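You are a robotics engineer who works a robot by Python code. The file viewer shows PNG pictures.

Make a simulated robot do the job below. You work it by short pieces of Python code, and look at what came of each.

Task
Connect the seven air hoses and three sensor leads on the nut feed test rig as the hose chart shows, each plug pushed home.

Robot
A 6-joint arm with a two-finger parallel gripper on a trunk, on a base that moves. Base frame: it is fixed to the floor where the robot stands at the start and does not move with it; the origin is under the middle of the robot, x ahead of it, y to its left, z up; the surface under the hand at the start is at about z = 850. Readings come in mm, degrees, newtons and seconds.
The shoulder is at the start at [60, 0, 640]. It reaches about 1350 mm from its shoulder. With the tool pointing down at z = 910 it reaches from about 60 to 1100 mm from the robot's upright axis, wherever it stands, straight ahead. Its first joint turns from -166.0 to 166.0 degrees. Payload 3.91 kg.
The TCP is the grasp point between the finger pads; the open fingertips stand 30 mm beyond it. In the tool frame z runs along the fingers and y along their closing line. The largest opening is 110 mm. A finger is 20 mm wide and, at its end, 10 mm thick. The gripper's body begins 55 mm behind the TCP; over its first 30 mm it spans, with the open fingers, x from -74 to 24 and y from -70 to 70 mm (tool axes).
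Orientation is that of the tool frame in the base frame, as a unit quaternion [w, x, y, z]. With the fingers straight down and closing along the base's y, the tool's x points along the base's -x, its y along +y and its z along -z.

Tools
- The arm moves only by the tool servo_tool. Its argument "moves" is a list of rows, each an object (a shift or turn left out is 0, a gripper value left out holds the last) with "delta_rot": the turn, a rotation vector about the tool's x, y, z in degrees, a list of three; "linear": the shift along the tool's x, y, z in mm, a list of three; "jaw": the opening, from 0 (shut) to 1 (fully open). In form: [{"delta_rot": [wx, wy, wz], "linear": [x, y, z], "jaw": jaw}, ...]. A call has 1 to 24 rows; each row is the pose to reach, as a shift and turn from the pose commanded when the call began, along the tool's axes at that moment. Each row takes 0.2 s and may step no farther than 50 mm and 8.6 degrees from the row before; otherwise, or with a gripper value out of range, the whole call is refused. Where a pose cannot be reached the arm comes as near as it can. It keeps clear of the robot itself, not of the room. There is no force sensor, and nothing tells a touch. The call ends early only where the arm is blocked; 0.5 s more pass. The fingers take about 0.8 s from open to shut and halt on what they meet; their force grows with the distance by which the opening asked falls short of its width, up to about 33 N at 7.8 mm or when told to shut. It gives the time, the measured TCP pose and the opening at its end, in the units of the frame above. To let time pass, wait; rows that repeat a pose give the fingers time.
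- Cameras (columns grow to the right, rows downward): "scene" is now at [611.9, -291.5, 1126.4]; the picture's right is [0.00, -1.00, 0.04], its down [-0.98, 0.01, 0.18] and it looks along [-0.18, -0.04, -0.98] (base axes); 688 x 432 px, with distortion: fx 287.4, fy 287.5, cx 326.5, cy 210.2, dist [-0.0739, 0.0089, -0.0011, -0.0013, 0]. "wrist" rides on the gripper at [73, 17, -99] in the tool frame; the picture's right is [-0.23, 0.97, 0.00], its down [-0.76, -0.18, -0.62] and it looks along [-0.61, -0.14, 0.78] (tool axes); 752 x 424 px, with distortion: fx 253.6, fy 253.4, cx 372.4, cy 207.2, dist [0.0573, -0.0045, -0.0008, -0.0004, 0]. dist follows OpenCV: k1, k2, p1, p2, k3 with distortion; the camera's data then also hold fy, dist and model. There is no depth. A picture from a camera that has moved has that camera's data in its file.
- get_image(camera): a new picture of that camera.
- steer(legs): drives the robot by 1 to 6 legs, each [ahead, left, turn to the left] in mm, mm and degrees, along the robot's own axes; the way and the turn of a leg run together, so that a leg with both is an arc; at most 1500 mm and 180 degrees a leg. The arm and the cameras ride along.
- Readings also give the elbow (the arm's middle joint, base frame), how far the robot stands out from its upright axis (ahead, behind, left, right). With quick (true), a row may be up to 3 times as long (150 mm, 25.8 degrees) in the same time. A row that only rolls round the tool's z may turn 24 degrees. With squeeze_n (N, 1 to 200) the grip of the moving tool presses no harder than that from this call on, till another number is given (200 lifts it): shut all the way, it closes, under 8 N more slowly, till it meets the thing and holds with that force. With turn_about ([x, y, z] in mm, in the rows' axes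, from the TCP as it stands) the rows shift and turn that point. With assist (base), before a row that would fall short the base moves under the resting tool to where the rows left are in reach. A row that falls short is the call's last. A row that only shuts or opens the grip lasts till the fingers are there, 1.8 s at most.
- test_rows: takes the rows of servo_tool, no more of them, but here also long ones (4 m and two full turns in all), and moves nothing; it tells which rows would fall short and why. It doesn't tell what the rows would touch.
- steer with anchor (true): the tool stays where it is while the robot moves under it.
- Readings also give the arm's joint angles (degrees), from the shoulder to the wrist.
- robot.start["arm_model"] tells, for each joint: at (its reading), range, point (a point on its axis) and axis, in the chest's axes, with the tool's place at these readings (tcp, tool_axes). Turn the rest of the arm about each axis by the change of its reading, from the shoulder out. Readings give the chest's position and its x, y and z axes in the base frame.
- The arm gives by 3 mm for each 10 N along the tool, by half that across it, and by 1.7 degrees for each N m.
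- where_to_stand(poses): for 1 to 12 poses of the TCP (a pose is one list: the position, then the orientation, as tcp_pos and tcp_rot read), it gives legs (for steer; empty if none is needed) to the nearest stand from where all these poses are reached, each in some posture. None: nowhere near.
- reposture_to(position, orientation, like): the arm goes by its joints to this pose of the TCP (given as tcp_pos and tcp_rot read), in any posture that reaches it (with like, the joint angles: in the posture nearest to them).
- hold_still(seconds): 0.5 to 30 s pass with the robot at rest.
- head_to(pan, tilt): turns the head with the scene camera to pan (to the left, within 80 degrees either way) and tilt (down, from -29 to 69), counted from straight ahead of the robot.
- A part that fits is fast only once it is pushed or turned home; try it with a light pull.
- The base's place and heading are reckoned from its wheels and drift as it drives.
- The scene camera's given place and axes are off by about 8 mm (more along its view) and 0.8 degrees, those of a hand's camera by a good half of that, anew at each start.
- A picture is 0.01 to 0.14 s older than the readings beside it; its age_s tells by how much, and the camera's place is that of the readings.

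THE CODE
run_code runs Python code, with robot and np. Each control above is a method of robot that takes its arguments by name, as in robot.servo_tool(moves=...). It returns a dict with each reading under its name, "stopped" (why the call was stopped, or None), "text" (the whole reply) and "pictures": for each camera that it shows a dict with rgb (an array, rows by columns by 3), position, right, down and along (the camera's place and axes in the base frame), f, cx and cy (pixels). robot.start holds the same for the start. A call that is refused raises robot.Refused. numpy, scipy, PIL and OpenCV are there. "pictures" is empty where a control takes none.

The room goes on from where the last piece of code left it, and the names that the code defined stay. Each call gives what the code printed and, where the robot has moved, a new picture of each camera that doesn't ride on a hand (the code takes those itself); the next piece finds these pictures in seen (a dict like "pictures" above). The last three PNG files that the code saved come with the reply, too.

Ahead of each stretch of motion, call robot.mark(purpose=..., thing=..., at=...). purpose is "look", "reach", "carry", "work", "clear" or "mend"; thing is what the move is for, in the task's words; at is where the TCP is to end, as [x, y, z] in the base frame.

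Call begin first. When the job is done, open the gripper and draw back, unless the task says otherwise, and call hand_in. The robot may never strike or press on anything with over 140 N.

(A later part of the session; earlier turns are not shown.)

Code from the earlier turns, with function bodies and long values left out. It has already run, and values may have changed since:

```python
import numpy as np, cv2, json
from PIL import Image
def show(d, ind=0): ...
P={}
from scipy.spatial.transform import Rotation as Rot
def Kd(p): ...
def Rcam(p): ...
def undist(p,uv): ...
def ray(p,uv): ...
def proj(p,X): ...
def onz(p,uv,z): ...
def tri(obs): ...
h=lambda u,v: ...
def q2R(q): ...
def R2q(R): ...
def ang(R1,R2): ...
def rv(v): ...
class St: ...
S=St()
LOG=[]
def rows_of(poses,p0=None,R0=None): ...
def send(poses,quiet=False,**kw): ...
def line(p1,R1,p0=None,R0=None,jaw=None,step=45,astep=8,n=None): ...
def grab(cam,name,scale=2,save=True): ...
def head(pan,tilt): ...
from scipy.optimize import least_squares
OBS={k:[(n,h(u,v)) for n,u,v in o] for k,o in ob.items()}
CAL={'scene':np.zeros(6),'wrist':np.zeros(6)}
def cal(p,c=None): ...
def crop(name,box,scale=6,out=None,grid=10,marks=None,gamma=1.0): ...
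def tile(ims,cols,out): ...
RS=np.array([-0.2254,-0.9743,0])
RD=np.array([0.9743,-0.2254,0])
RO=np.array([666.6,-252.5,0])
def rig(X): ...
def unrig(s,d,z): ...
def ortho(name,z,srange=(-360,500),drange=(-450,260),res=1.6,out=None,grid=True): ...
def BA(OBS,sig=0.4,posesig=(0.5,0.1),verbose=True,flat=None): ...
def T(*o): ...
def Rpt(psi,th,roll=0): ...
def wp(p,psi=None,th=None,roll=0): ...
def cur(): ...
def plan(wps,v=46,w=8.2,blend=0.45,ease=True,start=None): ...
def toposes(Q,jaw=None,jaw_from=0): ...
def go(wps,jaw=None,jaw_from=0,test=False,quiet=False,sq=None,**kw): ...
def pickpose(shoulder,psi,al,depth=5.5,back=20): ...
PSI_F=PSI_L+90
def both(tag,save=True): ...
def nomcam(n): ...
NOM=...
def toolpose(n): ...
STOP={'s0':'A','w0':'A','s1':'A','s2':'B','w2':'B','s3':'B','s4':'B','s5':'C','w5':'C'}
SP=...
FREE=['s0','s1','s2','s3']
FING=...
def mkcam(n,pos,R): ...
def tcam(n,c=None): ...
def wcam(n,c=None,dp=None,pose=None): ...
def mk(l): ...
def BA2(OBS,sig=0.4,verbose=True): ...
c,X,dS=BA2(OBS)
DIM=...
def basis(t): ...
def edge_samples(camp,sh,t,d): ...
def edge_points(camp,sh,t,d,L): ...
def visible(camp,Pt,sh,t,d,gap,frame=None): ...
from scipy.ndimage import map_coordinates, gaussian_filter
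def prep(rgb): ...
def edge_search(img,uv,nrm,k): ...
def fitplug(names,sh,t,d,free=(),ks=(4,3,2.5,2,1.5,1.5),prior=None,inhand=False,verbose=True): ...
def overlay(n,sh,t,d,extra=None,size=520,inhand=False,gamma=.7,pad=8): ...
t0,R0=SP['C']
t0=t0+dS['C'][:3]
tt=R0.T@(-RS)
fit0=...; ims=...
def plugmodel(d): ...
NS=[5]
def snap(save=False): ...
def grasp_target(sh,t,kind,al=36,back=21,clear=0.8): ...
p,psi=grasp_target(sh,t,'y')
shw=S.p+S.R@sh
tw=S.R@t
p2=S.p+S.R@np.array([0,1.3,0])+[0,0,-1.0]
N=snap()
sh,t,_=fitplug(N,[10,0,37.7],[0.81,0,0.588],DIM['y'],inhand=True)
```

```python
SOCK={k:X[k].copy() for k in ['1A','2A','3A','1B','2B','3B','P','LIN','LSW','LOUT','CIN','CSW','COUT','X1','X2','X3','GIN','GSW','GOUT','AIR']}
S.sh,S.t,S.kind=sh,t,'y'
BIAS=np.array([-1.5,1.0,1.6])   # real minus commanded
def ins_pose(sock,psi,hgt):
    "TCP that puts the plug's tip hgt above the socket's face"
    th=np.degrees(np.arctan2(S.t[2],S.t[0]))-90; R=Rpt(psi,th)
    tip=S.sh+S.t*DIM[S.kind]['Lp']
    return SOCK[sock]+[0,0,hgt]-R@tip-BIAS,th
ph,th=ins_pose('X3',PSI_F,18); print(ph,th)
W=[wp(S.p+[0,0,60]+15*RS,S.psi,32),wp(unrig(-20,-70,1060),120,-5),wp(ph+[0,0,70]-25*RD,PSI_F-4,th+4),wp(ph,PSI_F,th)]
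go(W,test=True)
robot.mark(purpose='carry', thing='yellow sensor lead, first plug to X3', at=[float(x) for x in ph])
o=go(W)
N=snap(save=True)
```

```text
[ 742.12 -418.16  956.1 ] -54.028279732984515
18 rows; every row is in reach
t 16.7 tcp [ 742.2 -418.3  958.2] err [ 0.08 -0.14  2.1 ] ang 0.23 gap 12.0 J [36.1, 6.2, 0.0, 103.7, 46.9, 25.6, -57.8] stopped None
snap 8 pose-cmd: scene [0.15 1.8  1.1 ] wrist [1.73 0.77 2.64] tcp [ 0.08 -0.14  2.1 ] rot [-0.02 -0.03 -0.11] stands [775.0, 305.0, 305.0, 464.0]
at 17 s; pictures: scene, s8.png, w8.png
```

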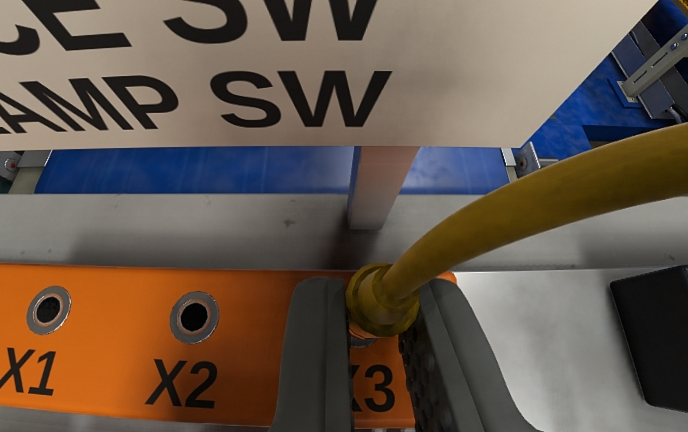

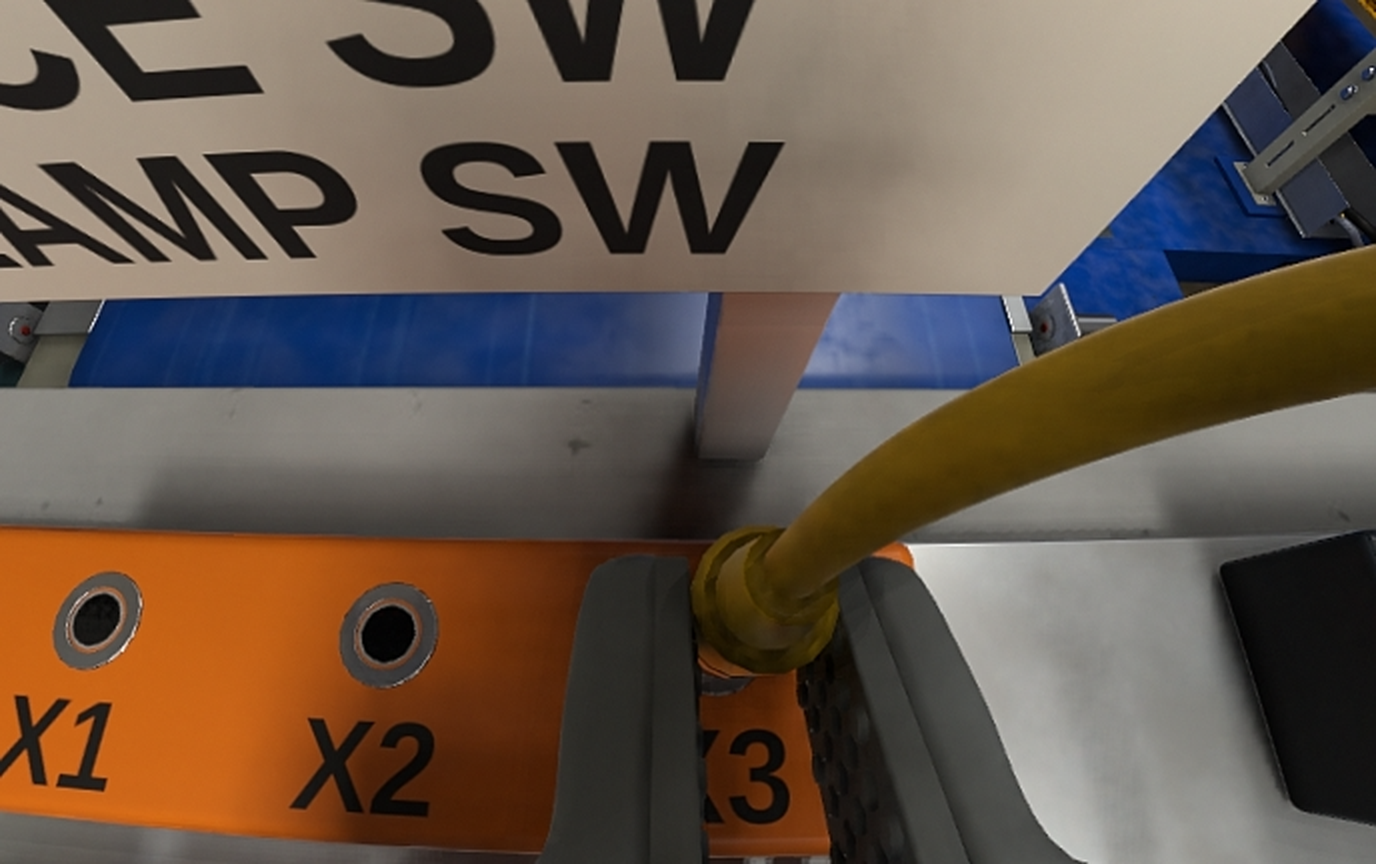

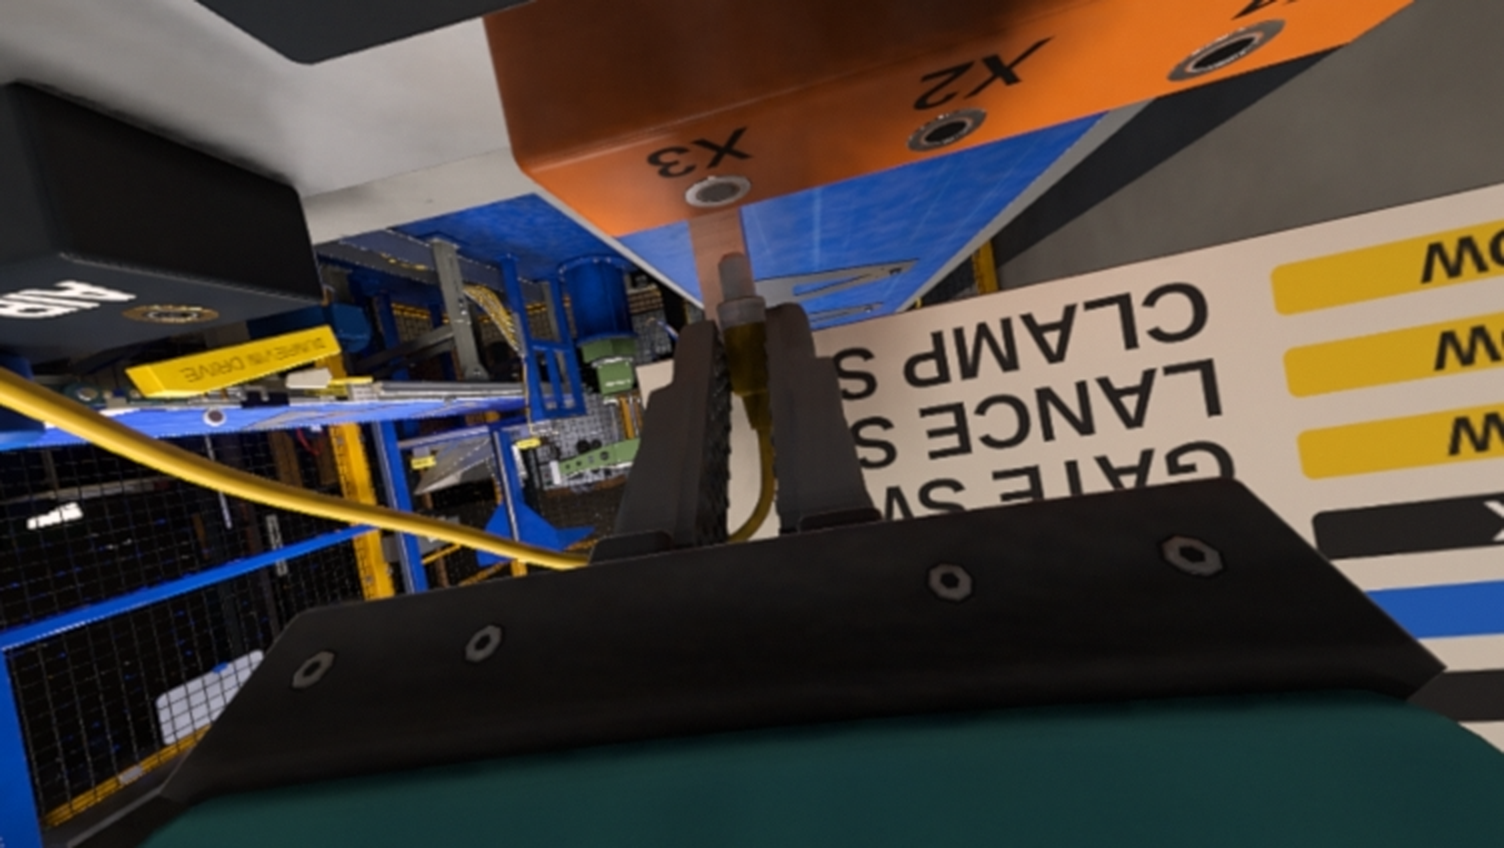

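```python
RING={k:((9.0,5.0) if k[0]=='X' or k.endswith('SW') else (10.0,4.2)) for k in SOCK}
def ringfit(q,img,C,radii,ks=(4,3,2,1.5,1.5),mask=None,fitr=False):
    o,_=np.array(q['position']),0; C=np.array(C,float); vv=(C-o)/np.linalg.norm(C-o); _,e1,e2=basis(vv); radii=np.array(radii,float)
    ph=np.linspace(0,2*np.pi,48,endpoint=False); n=np.stack([np.cos(ph),np.sin(ph),0*ph],1); tg3=np.stack([-np.sin(ph),np.cos(ph),0*ph],1)
    pts=lambda C,rs:np.vstack([C+r*n for r in rs]); H,W=img.shape[:2]
    for k in ks:
        Pt=pts(C,radii); uv=proj(q,Pt); tg=proj(q,Pt+0.1*np.vstack([tg3]*len(radii)))-uv; tg/=np.linalg.norm(tg,axis=1)[:,None]; nr=np.stack([-tg[:,1],tg[:,0]],1)
        off,w=edge_search(img,uv,nr,k); w=w*((uv[:,0]>2)&(uv[:,1]>2)&(uv[:,0]<W-3)&(uv[:,1]<H-3))
        if mask is not None: w=w*mask(Pt)
        tgt=uv+nr*off[:,None]
        f=lambda x:np.concatenate([((proj(q,pts(C+x[0]*e1+x[1]*e2,radii+x[2:]*fitr))-tgt)*nr).sum(1)*w/0.5,0.1*x])
        r_=least_squares(f,np.zeros(2+len(radii)),loss='cauchy',f_scale=1.2); C=C+r_.x[0]*e1+r_.x[1]*e2; radii=radii+r_.x[2:]*fitr
    return proj(q,C)[0],radii,proj(q,pts(C,radii)),float(np.median(np.abs(r_.fun[:len(w)][w>0.3]))) if (w>0.3).any() else 9
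def ringcrop(n,uvs,size=300,gamma=.7):
    H,W=P[n]['rgb'].shape[:2]; lo=uvs.min(0)-5; hi=uvs.max(0)+5; c_=(lo+hi)/2; r=max(hi-lo)/2
    x0=int(np.clip(c_[0]-r,0,W-2*r)); y0=int(np.clip(c_[1]-r,0,H-2*r))
    return crop(n,(x0,y0,int(x0+2*r),int(y0+2*r)),size/(2*r),marks=[(u,v,(0,255,0)) for u,v in uvs[::2]],gamma=gamma,grid=0)
ims=[]
for n,k,uv0 in [('s8','X1',h(97,620)),('s8','X2',h(388,635)),('w8','X1',h(1226,52)),('w8','X2',h(946,131)),('w8','X3',h(717,191)),('w8','AIR',h(172,314))]:
    q=wcam(n); o_,v_=ray(q,uv0); C=o_+v_*np.linalg.norm(SOCK[k]-o_)
    uv,rr,pts,med=ringfit(q,prep(P[n]['rgb']),C,RING[k],ks=(2,2,1.5,1.5),fitr=True); print(n,k,'pred',proj(q,SOCK[k])[0],'meas',uv,rr,med)
    ims.append(ringcrop(n,pts,400)); OBS[k].append((n,uv))
tile(ims,3,'a.png')
sh,t,_=fitplug(N,S.sh,S.t,DIM['y'],inhand=True)
tile([overlay(n,sh,t,DIM['y'],size=640,pad=25,inhand=True) for n in N],2,'b.png')
```

```text
s8 X1 pred [ 46.76 311.33] meas [ 48.02 309.25] [9.33 4.86] 0.44006707169546666
s8 X2 pred [195.19 317.21] meas [193.73 316.41] [9.45 4.98] 0.023912807014278205
w8 X1 pred [612.52  26.05] meas [610.97  26.1 ] [9.2  4.53] 0.48574662398881496
w8 X2 pred [471.98  62.82] meas [472.2   65.33] [9.26 4.49] 0.4613583684054209
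w8 X3 pred [358.44  94.15] meas [358.43  95.78] [9.18 5.84] 0.4438552634918243
w8 AIR pred [ 81.56 154.03] meas [ 84.91 156.7 ] [9.93 4.2 ] 0.5172140358439554
fit sh [ 9.87  0.27 37.81] t [0.82, 0.006, 0.572] pitch 34.9 yaw 0.3 med 0.47 {}
at 17 s; pictures: a.png, b.png
```

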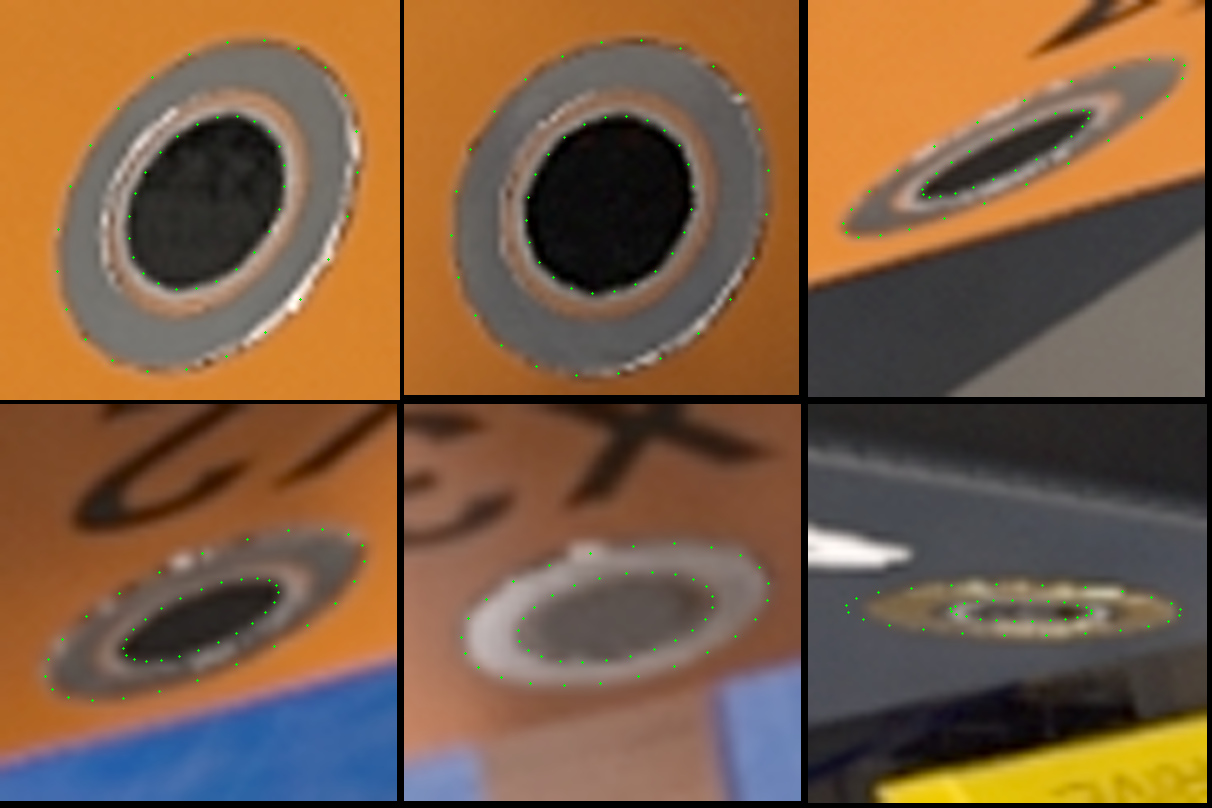

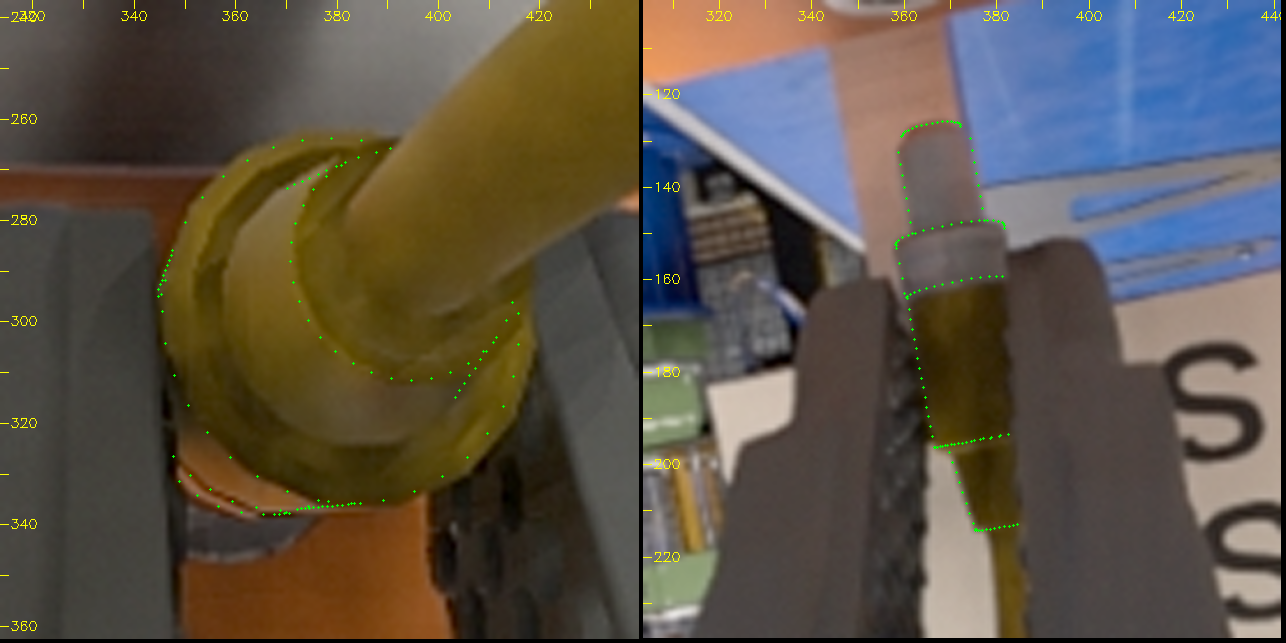

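```python
print([ (l[2]['time'],l[2]['head pan, tilt']) for l in LOG])
OBS['AIR']=[o for o in OBS['AIR'] if o[0]!='w8']+[('w8',np.array([85.6,156.7]))]
OBS['LB_tl']=[o for o in OBS['LB_tl'] if o[0]!='w2']
for k in SOCK:
    if k[0]=='X' or k.endswith('SW'): RING[k]=(9.3,4.85)
PIV=np.array([-86.,0,-131.]); HEADC={}
def tcam(n,c=None,hc=None):
    cam=P[n]['cam']; c=CAL[cam] if c is None else c
    if n in FREE:
        t0,R0=SP[STOP[n]]; t,R=R0.T@(P[n]['position']-t0),R0.T@Rcam(P[n])
    else: t,R=NOM[cam]
    t,R=t+R@c[:3],R@rv(c[3:])
    hc=HEADC.get(n) if hc is None else hc
    if hc is not None:
        Q=rv([hc[1],hc[0],0]); t=PIV+Q@(t-PIV); R=Q@R
    return mkcam(n,t,R)
def headfit(n,verbose=True):
    "small turn of the head from the fingertip edges"
    g=P[n]['gap']/2+0.92; img=prep(P[n]['rgb']); Pt=[];Tg=[]
    for sg in (1,-1):
        for y in np.linspace(0.6,2.6,8): Pt.append([-9.53,sg*(g+y),29.45]); Tg.append([0,1,0])
    Pt=np.array(Pt);Tg=np.array(Tg); hc=np.zeros(2); q=tcam(n,hc=hc); uv=proj(q,Pt)
    off,w=edge_search(img,uv,np.tile([0,1.],(len(uv),1)),5)
    dv=(proj(tcam(n,hc=[0.1,0]),Pt)-uv)[:,1].mean()/0.1
    a,b=np.median(off[:8]),np.median(off[8:])
    if verbose: print(n,'finger edge dv',off[:8],off[8:],w.round(1))
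    return a,b,dv
for n in ['s5','s6','s7','s8']: print(n,P[n]['head'],headfit(n))
```

```text
[(2.8, [0.1, -28.7]), (4.3, [0.1, 9.9]), (5.5, [0.1, 29.9]), (9.2, [0.1, 30.0]), (11.2, [0.1, 30.0]), (11.9, [0.1, 30.0]), (16.7, [0.1, 30.0])]
s5 finger edge dv [-0.5  -0.75 -0.75 -0.75 -0.5  -0.5  -0.5  -0.5 ] [-0.25 -0.25 -0.25 -0.25 -0.25 -0.25 -0.25 -0.25] [1. 1. 1. 1. 1. 1. 1. 1. 1. 1. 1. 1. 1. 1. 1. 1.]
s5 [0.1, 30.0] (np.float64(-0.5), np.float64(-0.25), np.float64(-14.476223240395925))
s6 finger edge dv [-0.25 -0.5  -0.5  -0.5  -0.5  -0.75 -0.75 -0.75] [-0.25 -0.25 -0.25 -0.25 -0.25 -0.25 -0.25 -0.25] [1. 1. 1. 1. 1. 1. 1. 1. 1. 1. 1. 1. 1. 1. 1. 1.]
s6 [0.1, 30.0] (np.float64(-0.5), np.float64(-0.25), np.float64(-14.490176951621905))
s7 finger edge dv [-0.25 -0.25 -0.25 -0.5  -0.5  -0.5  -0.25 -0.5 ] [ 2.25  2.    0.25  0.25 -0.5  -0.5  -0.75 -1.  ] [1. 1. 1. 1. 1. 1. 1. 1. 0. 0. 0. 0. 0. 0. 0. 0.]
s7 [0.1, 30.0] (np.float64(-0.375), np.float64(-0.125), np.float64(-14.540478834207278))
s8 finger edge dv [-2.5 -2.5 -2.5 -2.5 -2.5 -2.5 -2.5 -2.5] [-0.75  1.5   0.75  1.    4.25 -3.75  4.5   4.  ] [1.  1.  1.  1.  1.  1.  1.  1.  0.  0.  0.  0.  0.4 0.  1.  1. ]
s8 [0.1, 30.0] (np.float64(-2.5), np.float64(1.25), np.float64(-14.540478834207278))
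at 17 s; pictures: none, as the robot has not moved
```

```python
def headfit(n,verbose=False):
    g=P[n]['gap']/2+0.92; img=prep(P[n]['rgb']); Pt=np.array([[-9.53,sg*(g+y),29.45] for sg in (1,-1) for y in np.linspace(0.6,2.6,8)])
    uv=proj(tcam(n,hc=np.zeros(2)),Pt); off,w=edge_search(img,uv,np.tile([0,1.],(len(uv),1)),4)
    est=[]
    for o_,w_,ref in [(off[:8],w[:8],-0.5),(off[8:],w[8:],-0.25)]:
        if w_.min()>0.3 and np.ptp(o_)<=0.76: est.append(np.mean(o_)-ref)
    if len(est)==2 and abs(est[0]-est[1])>1: est=est[:1]
    dv=np.mean(est) if est else (-2.0 if P[n]['cmd'][1][2,0]<0 else 0.)
    HEADC[n]=np.array([dv/-14.5,0]); 
    if verbose or not est: print(n,'head dv',est,dv)
headfit('s8',True)
AIRS=[k for k in SOCK if not k.endswith('SW')]
ROWS=[['1A','2A','3A'],['1B','2B','3B'],['X1','X2','X3'],['LIN','LSW','LOUT'],['GIN','GSW','GOUT'],['CIN','CSW','COUT']]
def layout_prior(Xd,phi):
    ed=rv([0,0,phi])@RD; es=rv([0,0,phi])@RS; out=[]
    for g,sg in [([k for k in AIRS if k[0]!='X'],0.3),(['X1','X2','X3'],0.1),(['LSW','GSW','CSW'],0.3)]:
        z=np.array([Xd[k][2] for k in g]); out+=list((z-z.mean())/sg)
    for g in ROWS:
        d=np.array([Xd[k]@ed for k in g]); out+=list((d-d.mean())/0.15)
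    for g in ROWS[:3]: out.append((Xd[g[0]]+Xd[g[2]]-2*Xd[g[1]])@es/0.15)
    for a,b in [('1A','1B'),('2A','2B'),('3A','3B')]: out.append((Xd[a]-Xd[b])@es/0.15)
    return np.array(out)
from scipy.sparse import lil_matrix
def BA2(OBS,verbose=True):
    keys=list(OBS); names=sorted({n for o in OBS.values() for n,_ in o}); stops=sorted({STOP[n] for n in names})
    X0=np.array([X[k] if k in X else tri([(wcam(n),uv) for n,uv in OBS[k]])[0] for k in keys])
    per={n:([i for i,k in enumerate(keys) for m,_ in OBS[k] if m==n],np.array([uv for k in keys for m,uv in OBS[k] if m==n])) for n in names}
    i1=16; i2=i1+6*len(stops); i3=i2+6*len(FREE); sig=0.4
    def res(x,split=False):
        cs={'scene':x[:6],'wrist':x[6:12]}; d=x[i1:i2].reshape(-1,6); f=x[i2:i3].reshape(-1,6); X=x[i3:].reshape(-1,3)
        out=[]
        for n in names:
            c_=cs[P[n]['cam']]+(f[FREE.index(n)] if n in FREE else 0)
            q=wcam(n,c_,d[stops.index(STOP[n])]); idx,uv=per[n]
            out.append(((proj(q,X[idx])-uv)/sig).ravel())
        for n,l in FING.items():
            T_=np.array([[a*x[12],b*(P[n]['gap']/2+x[14]),x[13]] for (a,b),_ in l])
            out.append(((proj(tcam(n,cs[P[n]['cam']]),T_)-np.array([uv for _,uv in l]))/0.7).ravel())
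        if split: return out
        out+=[x[:3]/10,x[3:6]/0.8,x[6:9]/5,x[9:12]/0.5,(d[:,:3]/0.8).ravel(),(d[:,3:]/0.2).ravel(),(f[:,:3]/0.7).ravel(),(f[:,3:]/0.1).ravel(),[(x[12]-9.7)/0.5,(x[13]-29.6)/0.5,(x[14]-0.7)/0.4]]
        out.append(layout_prior({k:X[i] for i,k in enumerate(keys)},x[15]))
        return np.concatenate(out)
    x0=np.concatenate([CAL['scene'],CAL['wrist'],[9.53,29.45,0.92,0],np.concatenate([dS.get(s_,np.zeros(6)) for s_ in stops]),np.zeros(i3-i2),X0.ravel()])
    s=least_squares(res,x0,loss='soft_l1',f_scale=2,max_nfev=25)
    x=s.x; sd=np.sqrt(np.diag(np.linalg.inv(s.jac.T@s.jac))); Xn=x[i3:].reshape(-1,3)
    if verbose:
        print('scene',x[:6],sd[:6]); print('wrist',x[6:12],sd[6:12]); print('finger',x[12:15],'phi',x[15])
        o_=res(x,True)
        print({n:round(float(np.sqrt(np.mean(o**2))*sig),2) for n,o in zip(names,o_)})
        for n,o in zip(names,o_):
            e=np.linalg.norm(o.reshape(-1,2),axis=1)*sig
            for i,ee in zip(per[n][0],e):
                if ee>1.5: print('  big',n,keys[i],round(ee,1))
        for j,s_ in enumerate(stops): print(s_,x[i1+6*j:i1+6*j+6])
    return {'scene':x[:6],'wrist':x[6:12]},{k:Xn[i] for i,k in enumerate(keys)},{s_:x[i1+6*j:i1+6*j+6] for j,s_ in enumerate(stops)}
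c,X,dS=BA2(OBS); CAL.update(c)
for k in SOCK: SOCK[k]=X[k].copy(); print(k,rig(X[k]),end='; ')
print()
def pose_of(tag):
    t0,R0=SP[tag]; d=dS.get(tag,np.zeros(6)); return t0+d[:3],rv(d[3:])@R0
sh,t,_=fitplug(N,S.sh,S.t,DIM['y'],inhand=True)
t0,R0=pose_of('8'); tip=t0+R0@(sh+t*DIM['y']['Lp']); print('tip-socket (s,d,z)',rig(tip)-rig(SOCK['X3']),'axis',np.degrees([(R0@t)@RS,(R0@t)@RD]),'real-cmd',t0-S.p)
```

```text
s8 head dv [np.float64(-2.0)] -2.0
scene [-9.7  -3.34 16.92 -0.3  -0.85 -0.48] [0.12 0.25 0.36 0.14 0.07 0.06]
wrist [-0.56 -0.55  6.06  0.04  0.13 -0.03] [0.23 0.49 0.38 0.13 0.07 0.07]
finger [ 9.54 29.44  0.96] phi -0.006153892364861369
{'s0': 0.27, 's1': 0.21, 's2': 0.28, 's3': 0.32, 's4': 0.24, 's5': 0.18, 's8': 0.07, 'w0': 0.38, 'w2': 0.38, 'w5': 0.49, 'w8': 0.08}
  big w0 LOUT 1.8
8 [-0.02  0.2  -0.39  0.22 -0.03 -0.19]
A [ 0.65  0.44  0.71  0.11  0.01 -0.14]
B [-0.12 -0.49 -0.3   0.04 -0.2   0.04]
C [-0.48 -0.16  0.02 -0.05 -0.05  0.08]
1A [ -1.41  49.9  897.36]; 2A [ 48.65  49.93 897.42]; 3A [ 98.71  49.96 897.39]; 1B [ -1.39   1.78 897.34]; 2B [ 48.68   1.71 897.28]; 3B [ 98.72   1.74 897.31]; P [162.98  27.13 897.35]; LIN [-115.78   20.95  897.46]; LSW [-187.67   21.01  903.37]; LOUT [-259.57   20.91  897.16]; CIN [283.22  21.26 897.33]; CSW [354.59  21.26 903.19]; COUT [424.73  21.25 897.51]; X1 [ 23.51 135.11 898.25]; X2 [ 83.56 135.07 898.2 ]; X3 [143.61 135.01 898.22]; GIN [-116.1   121.71  897.3 ]; GSW [-188.07  121.78  903.19]; GOUT [-258.83  121.81  897.39]; AIR [315.91 134.42 897.4 ]; 
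fit sh [ 9.82  0.31 37.1 ] t [0.825, 0.007, 0.566] pitch 34.5 yaw 0.4 med 0.51 {}
tip-socket (s,d,z) [-0.77  0.26 18.02] axis [-0.61 -1.5 ] real-cmd [0.63 1.01 1.56]
at 17 s; pictures: none, as the robot has not moved
```

```python
S.sh,S.t=sh,t
def tipmove(dw,dth=0,droll=0,dpsi=0):
    tip=S.sh+S.t*DIM[S.kind]['Lp']; R=Rpt(S.psi+dpsi,S.th+dth,S.roll+droll)
    return wp(S.p+S.R@tip+np.array(dw)-R@tip,S.psi+dpsi,S.th+dth,S.roll+droll)
def wsend(Q,jaw=None,**kw):
    o=send([(q[:3],Rpt(*q[3:]),jaw) for q in Q],**kw); S.psi,S.th,S.roll=Q[-1][3:]; return o
def dz(q,z): q=q.copy(); q[2]+=z; return q
robot.mark(purpose='work', thing='push the yellow plug home in X3', at=[float(x) for x in S.p+[0,0,-30]])
q=tipmove(0.8*RS-0.3*RD,dth=1.0)
o=wsend([dz(q,z) for z in (-7,-13,-17,-20,-23)])
N=snap(); headfit(N[0])
def seat(N,sock,out='a.png',fit=True):
    tag=N[0][1:]; t0,R0=pose_of(tag)
    sh,t,_=fitplug(N,S.sh,S.t,DIM[S.kind],inhand=True,ks=(2.5,2,1.5,1.5)) if fit else (S.sh,S.t,0)
    ph=np.linspace(0,2*np.pi,24,endpoint=False); ring=(SOCK[sock]+RING[sock][0]*np.stack([np.cos(ph),np.sin(ph),0*ph],1)-t0)@R0
    print('shoulder-socket by readings',rig(t0+R0@sh)-rig(SOCK[sock]))
    tile([overlay(n,sh,t,DIM[S.kind],extra=ring,size=600,pad=15,inhand=True) for n in N],2,out)
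seat(N,'X3')
```

```text
t 18.1 tcp [ 742.9 -417.1  935.6] err [0.55 1.94 2.08] ang 0.27 gap 12.0 J [36.1, 6.9, 0.0, 104.8, 48.2, 24.8, -59.5] stopped None
snap 9 pose-cmd: scene [-0.05  2.02  2.72] wrist [1.61 2.65 3.56] tcp [0.55 1.94 2.08] rot [ 0.09 -0.32 -0.11] stands [775.0, 305.0, 305.0, 465.0]
fit sh [ 9.53  0.2  36.97] t [0.823, 0.004, 0.569] pitch 34.7 yaw 0.2 med 0.30 {}
shoulder-socket by readings [-0.97  0.49  8.35]
at 18 s; pictures: scene, a.png
```

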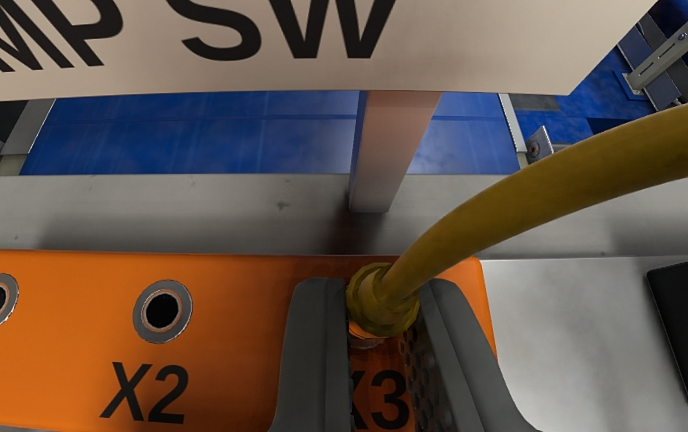

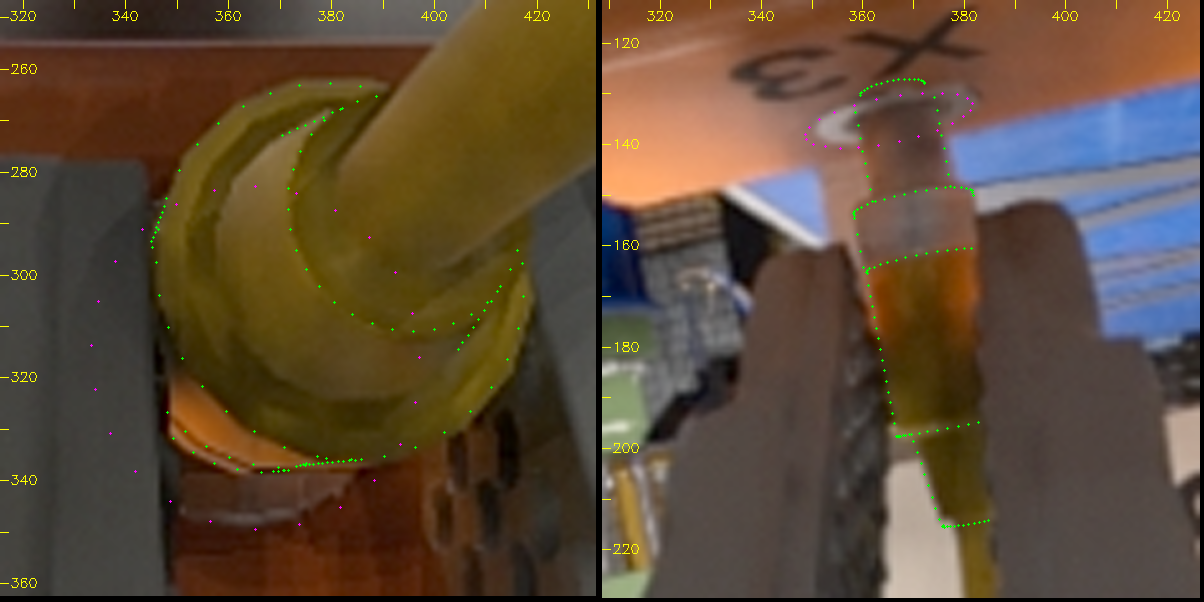

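```python
q=cur()
o=wsend([dz(q,z) for z in (-4,-8,-11,-12.5)])
N=snap(); headfit(N[0]); seat(N,'X3')
```

```text
t 19.5 tcp [ 742.7 -416.8  928.1] err [0.35 2.24 7.08] ang 0.63 gap 12.0 J [36.2, 7.2, 0.0, 105.7, 51.2, 24.0, -62.6] stopped None
snap 10 pose-cmd: scene [-0.48  2.11  5.94] wrist [0.52 1.64 7.88] tcp [0.35 2.24 7.08] rot [ 0.04 -0.85 -0.21] stands [775.0, 305.0, 305.0, 465.0]
fit sh [ 9.4   0.12 36.9 ] t [0.823, -0.0, 0.568] pitch 34.6 yaw -0.0 med 0.23 {}
shoulder-socket by readings [-0.55  0.26  0.4 ]
at 20 s; pictures: scene, a.png
```

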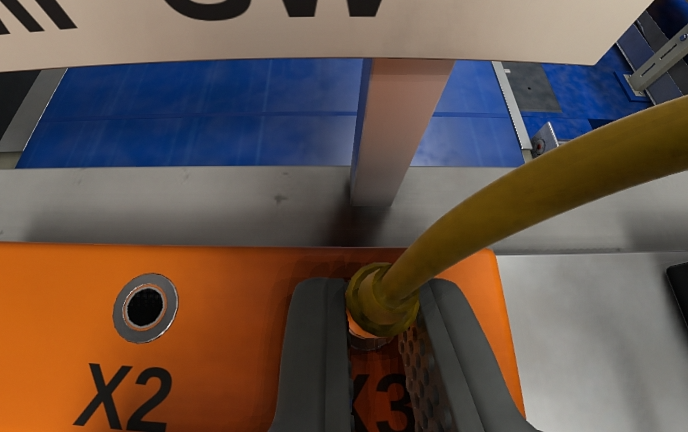

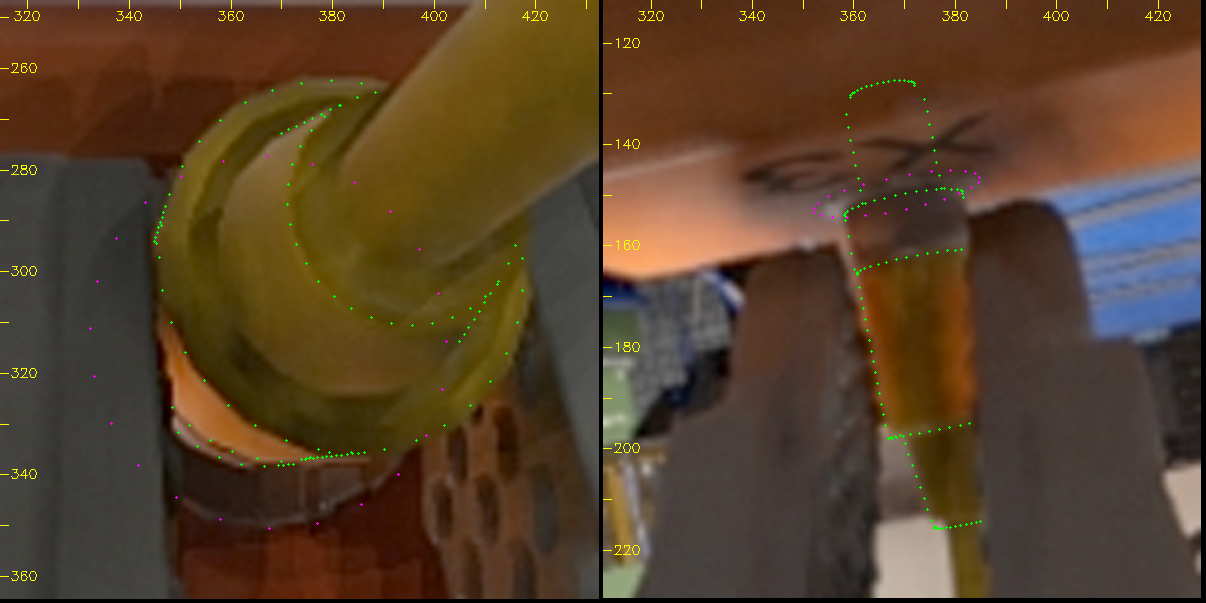

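```python
q=cur()
o=wsend([dz(q,z) for z in (4,7.3)])
N=snap(); headfit(N[0]); seat(N,'X3')
```

```text
t 20.6 tcp [ 743.2 -417.   928.5] err [0.85 2.04 0.18] ang 0.38 gap 12.0 J [36.1, 7.2, 0.0, 105.3, 49.0, 24.7, -60.4] stopped None
snap 11 pose-cmd: scene [-0.02  1.83 -0.89] wrist [0.47 1.81 1.42] tcp [0.85 2.04 0.18] rot [ 0.37  0.04 -0.03] stands [775.0, 305.0, 305.0, 466.0]
fit sh [ 9.46  0.18 36.99] t [0.822, 0.002, 0.57] pitch 34.8 yaw 0.1 med 0.22 {}
shoulder-socket by readings [-0.71  0.14  0.47]
at 21 s; pictures: scene, a.png
```

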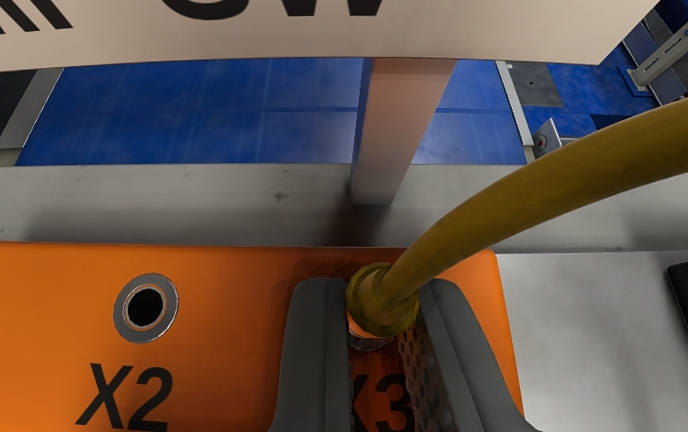

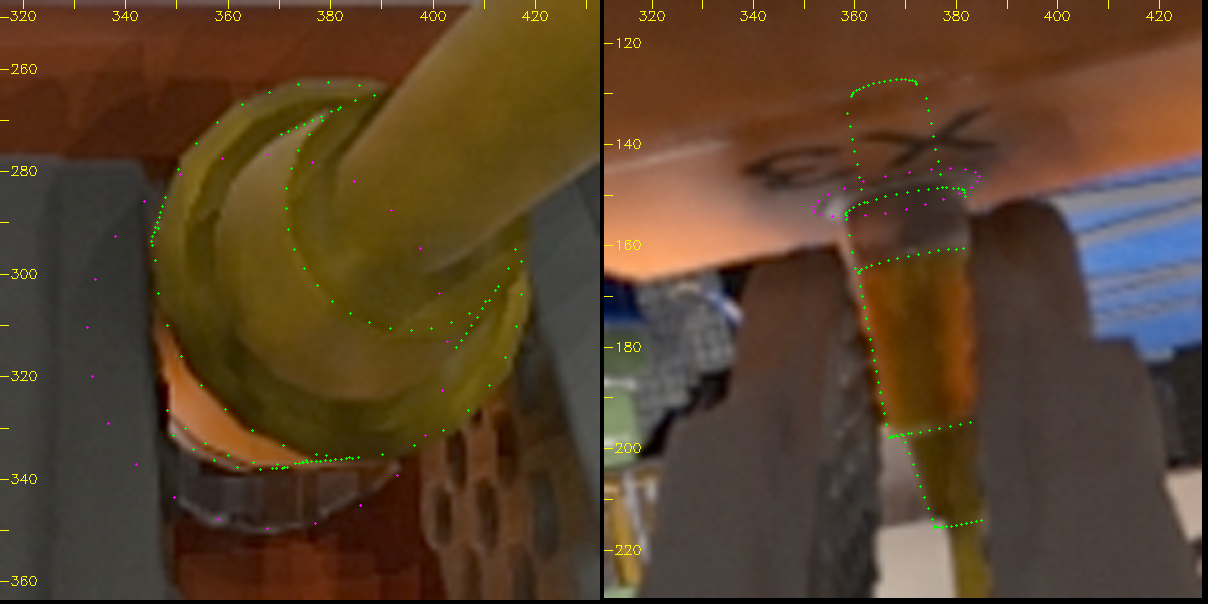

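```python
robot.mark(purpose='clear', thing='yellow plug in X3', at=[float(x) for x in S.p-60*S.R[:,2]])
o=send([(S.p+[0,0,-1.5],S.R,0.26)])
robot.mark(purpose='reach', thing='yellow sensor lead, second plug', at=[float(x) for x in unrig(262,-168,881)])
o=go([wp(S.p-75*S.R[:,2]),wp(unrig(170,-70,1100),190,-24)])
N=snap(save=True)
```

```text
t 21.5 tcp [ 743.2 -418.9  928.9] err [0.85 0.14 2.08] ang 0.19 gap 28.4 J [36.1, 7.2, 0.0, 105.4, 49.2, 24.5, -60.8] stopped None
t 23.5 tcp [ 558.8 -401.6 1103. ] err [-1.28  0.75  3.  ] ang 0.03 gap 28.4 J [45.0, -0.7, 0.0, 89.4, 19.9, 77.5, -57.0] stopped None
snap 12 pose-cmd: scene [-1.83  0.95  1.61] wrist [-0.24  1.15  2.33] tcp [-1.28  0.75  3.  ] rot [-0.01 -0.02 -0.06] stands [626.0, 305.0, 305.0, 483.0]
at 24 s; pictures: scene, s12.png, w12.png
```

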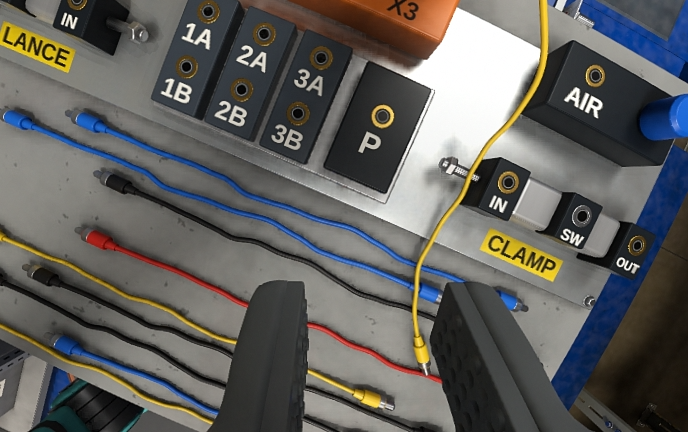

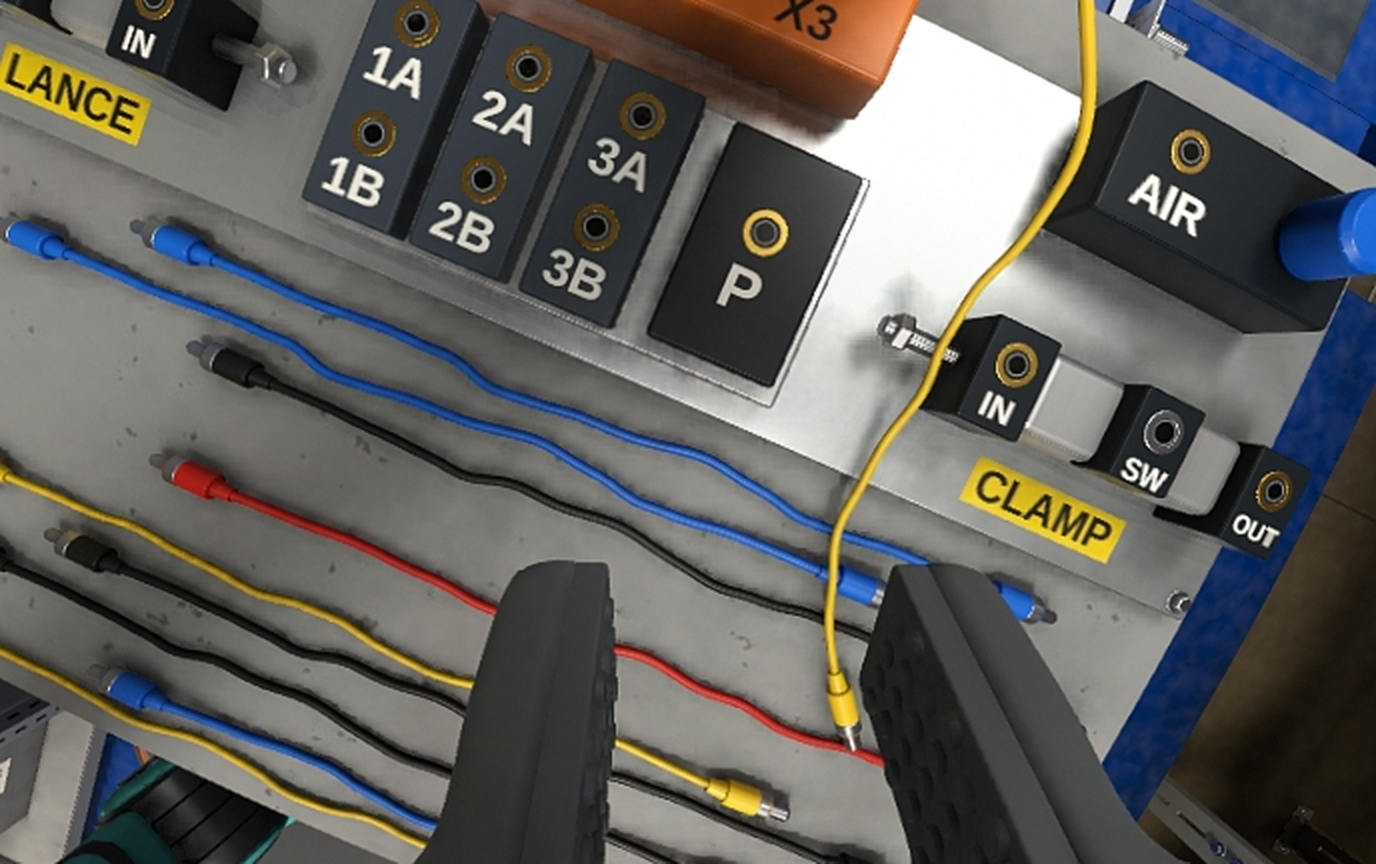

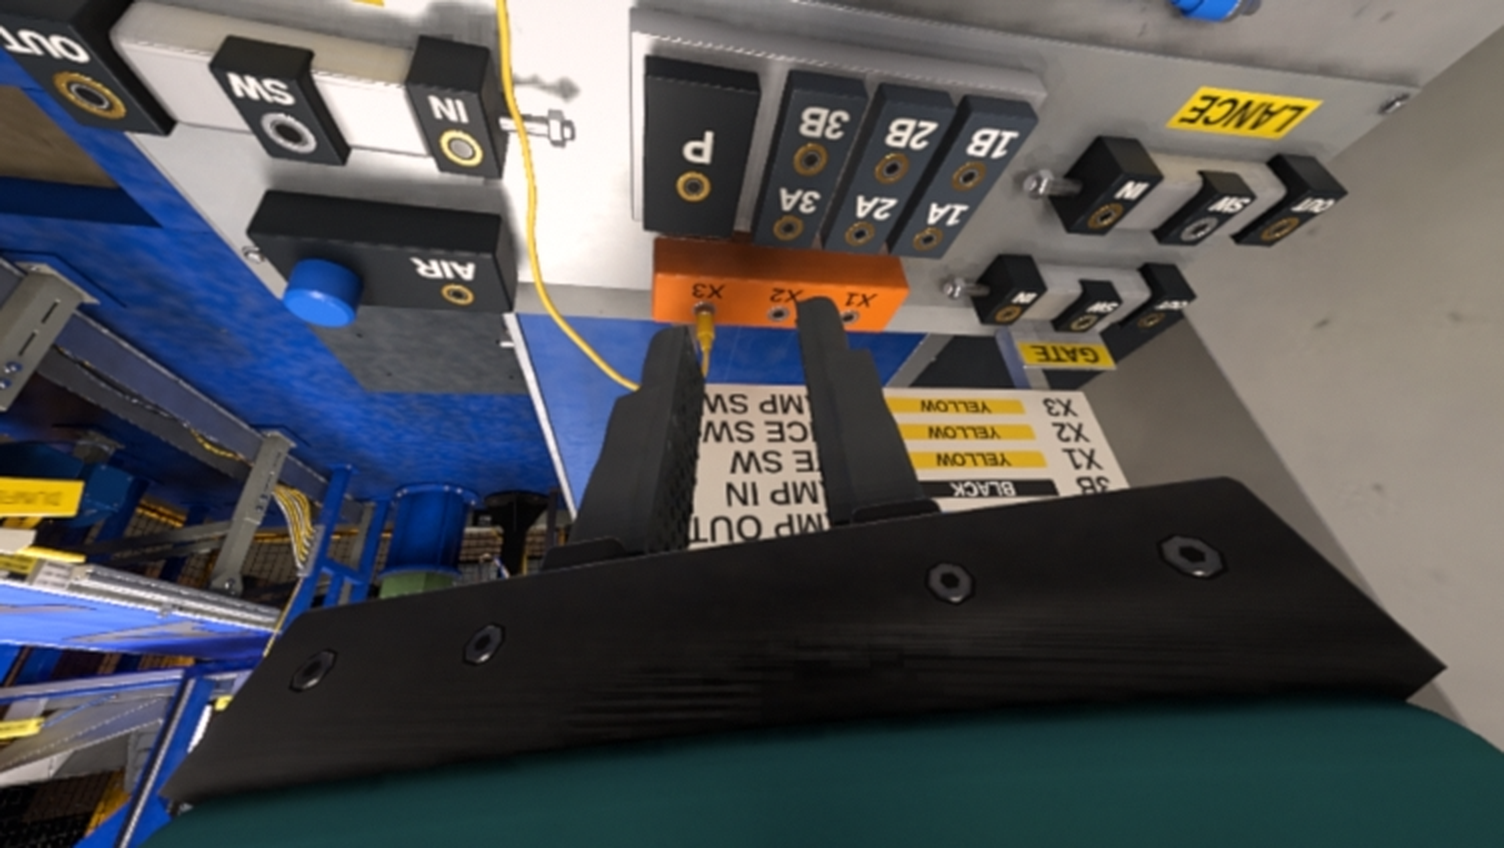

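```python
def wcamf(n): return wcam(n,dp=dS.get(STOP[n],np.zeros(6)))
def ortho(name,z,srange=(-360,500),drange=(-400,220),res=1.6,out=None,grid=True,gamma=0.85):
    p=wcamf(name); ss=np.arange(srange[0],srange[1],1/res); dd=np.arange(drange[1],drange[0],-1/res)
    Sg,Dg=np.meshgrid(ss,dd); W=RO+Sg[...,None]*RS+Dg[...,None]*RD+np.array([0,0,z])
    c_=(W.reshape(-1,3)-p['position'])@Rcam(p)
    uv=proj(p,W.reshape(-1,3)); bad=(c_[:,2]<=1)|(np.hypot(c_[:,0],c_[:,1])>2.0*c_[:,2]); uv[bad]=-10
    uv=uv.reshape(*Sg.shape,2).astype(np.float32)
    im=cv2.remap((255*(p['rgb']/255.)**gamma).astype(np.uint8),uv[...,0],uv[...,1],cv2.INTER_CUBIC)
    if grid:
        g=50 if res<3 else 20 if res<7 else 10
        for s in range(int(np.ceil(srange[0]/g))*g,int(srange[1]),g):
            x=int((s-srange[0])*res); cv2.line(im,(x,0),(x,10),(0,255,0),1); cv2.putText(im,str(s),(x-14,24),0,0.45,(0,255,0),1)
            for d in range(int(np.ceil(drange[0]/g))*g,int(drange[1]),g): cv2.circle(im,(x,int((drange[1]-d)*res)),1,(0,255,0),-1)
        for d in range(int(np.ceil(drange[0]/g))*g,int(drange[1]),g):
            y=int((drange[1]-d)*res); cv2.line(im,(0,y),(10,y),(0,255,0),1); cv2.putText(im,str(d),(12,y+4),0,0.45,(0,255,0),1)
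    if out: Image.fromarray(im).save(out)
    return im
BOX={'valves':(-22,120,-37,67,897),'Pblk':(134,193,-33,63,897),'mbase':(-32,206,-42,78,866),'X':(-8,175,100,154,898),
     'LANCE':(-276,-100,-10,39,897),'LSW':(-204,-172,-10,39,903),'Lrod':(-100,-62,3,25,886),'GATE':(-276,-100,91,140,897),'GSW':(-204,-172,91,140,903),'Grod':(-100,-62,104,126,886),'sign':(-235,-135,146,152,932),
     'CLAMP':(267,441,-10,39,897),'CSW':(338,371,-10,39,903),'Crod':(232,267,3,25,886),'AIR':(285,416,95,152,897),'knob':(366,404,104,142,926),
     'plate':(-291,456,-57,160,857),'table':(-298,462,-366,200,850),'chart':(-229,195,183,200,1260),'wall':(-700,-337,-192,147,2000)}
im=ortho('s3',897,(-310,470),(-70,170),1.9)
for k,(a,b,c_,d_,z) in BOX.items():
    if 890<z<904: cv2.rectangle(im,(int((a+310)*1.9),int((170-d_)*1.9)),(int((b+310)*1.9),int((170-c_)*1.9)),(255,0,255),1)
tile([im,ortho('s12',856.5,(200,380),(-220,-90),4.5)],1,'a.png')
def boxpts(lo,hi,st=5):
    ax=[np.linspace(l,h_,max(2,int(np.ceil((h_-l)/st))+1)) for l,h_ in zip(lo,hi)]
    G=np.stack(np.meshgrid(*ax,indexing='ij'),-1); m=np.zeros(G.shape[:3],bool); m[[0,-1]]=True; m[:,[0,-1]]=True; m[:,:,[0,-1]]=True
    return G[m]
def handpts(gap):
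    H={}
    H['finger']=np.vstack([boxpts((-10,s_*gap/2 if s_>0 else -gap/2-10,0),(10,gap/2+10 if s_>0 else -gap/2,30),3) for s_ in (1,-1)]+[boxpts((-13,gap/2 if s_>0 else -gap/2-17,-55),(13,gap/2+17 if s_>0 else -gap/2,8),4) for s_ in (1,-1)])
    H['body']=boxpts((-24,-54,-85),(24,54,-55))
    B=boxpts((32,-41,-43),(87,41.5,43)); a=np.array([.5,0,.866]); u=np.array([-.866,0,.5]); H['head']=PIV+B[:,:1]*a+B[:,1:2]*u+B[:,2:]*np.array([0,1,0])
    t_,R_=NOM['wrist']; H['cam']=t_+boxpts((-21,-21,-25),(21,21,-2),4)@R_.T
    ph=np.linspace(0,2*np.pi,40); H['wrist']=np.array([[(42*np.cos(f) if z>-150 else 62*np.cos(f)),62*np.sin(f),z] for f in ph for z in range(-270,-80,8)])
    return H
DONE={'X3':'y'}
def clearance(p,R,gap,skip=(),n=5,verbose=True):
    out=[]
    for part,pts in handpts(gap).items():
        Q=rig(p+BIAS+pts@R.T)
        for k,(a,b,c_,d_,z) in BOX.items():
            D=np.stack([np.maximum(a-Q[:,0],Q[:,0]-b),np.maximum(c_-Q[:,1],Q[:,1]-d_),Q[:,2]-z],1)
            out.append((float(np.where(D.max(1)>0,np.linalg.norm(np.maximum(D,0),axis=1),D.max(1)).min()),part,k))
        for k in DONE:
            if k in skip: continue
            s_=rig(SOCK[k]); rr=np.hypot(Q[:,0]-s_[0],Q[:,1]-s_[1])
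            for r_,hh,tag in [(7.5,27,''),(5,37,'+')]:
                D=np.stack([rr-r_,Q[:,2]-s_[2]-hh],1); out.append((float(np.where(D.max(1)>0,np.linalg.norm(np.maximum(D,0),axis=1),D.max(1)).min()),part,'plug '+k+tag))
    out.sort()
    if verbose: print('  '.join('%s/%s %.0f'%(b,c_,a) for a,b,c_ in out[:n]))
    return out
clearance(LOG[-4][0],LOG[-4][1],12,skip=['X3']);
```

```text
finger/X -1  cam/Pblk 1  cam/valves 5  cam/mbase 32  finger/valves 33
at 24 s; pictures: a.png
```

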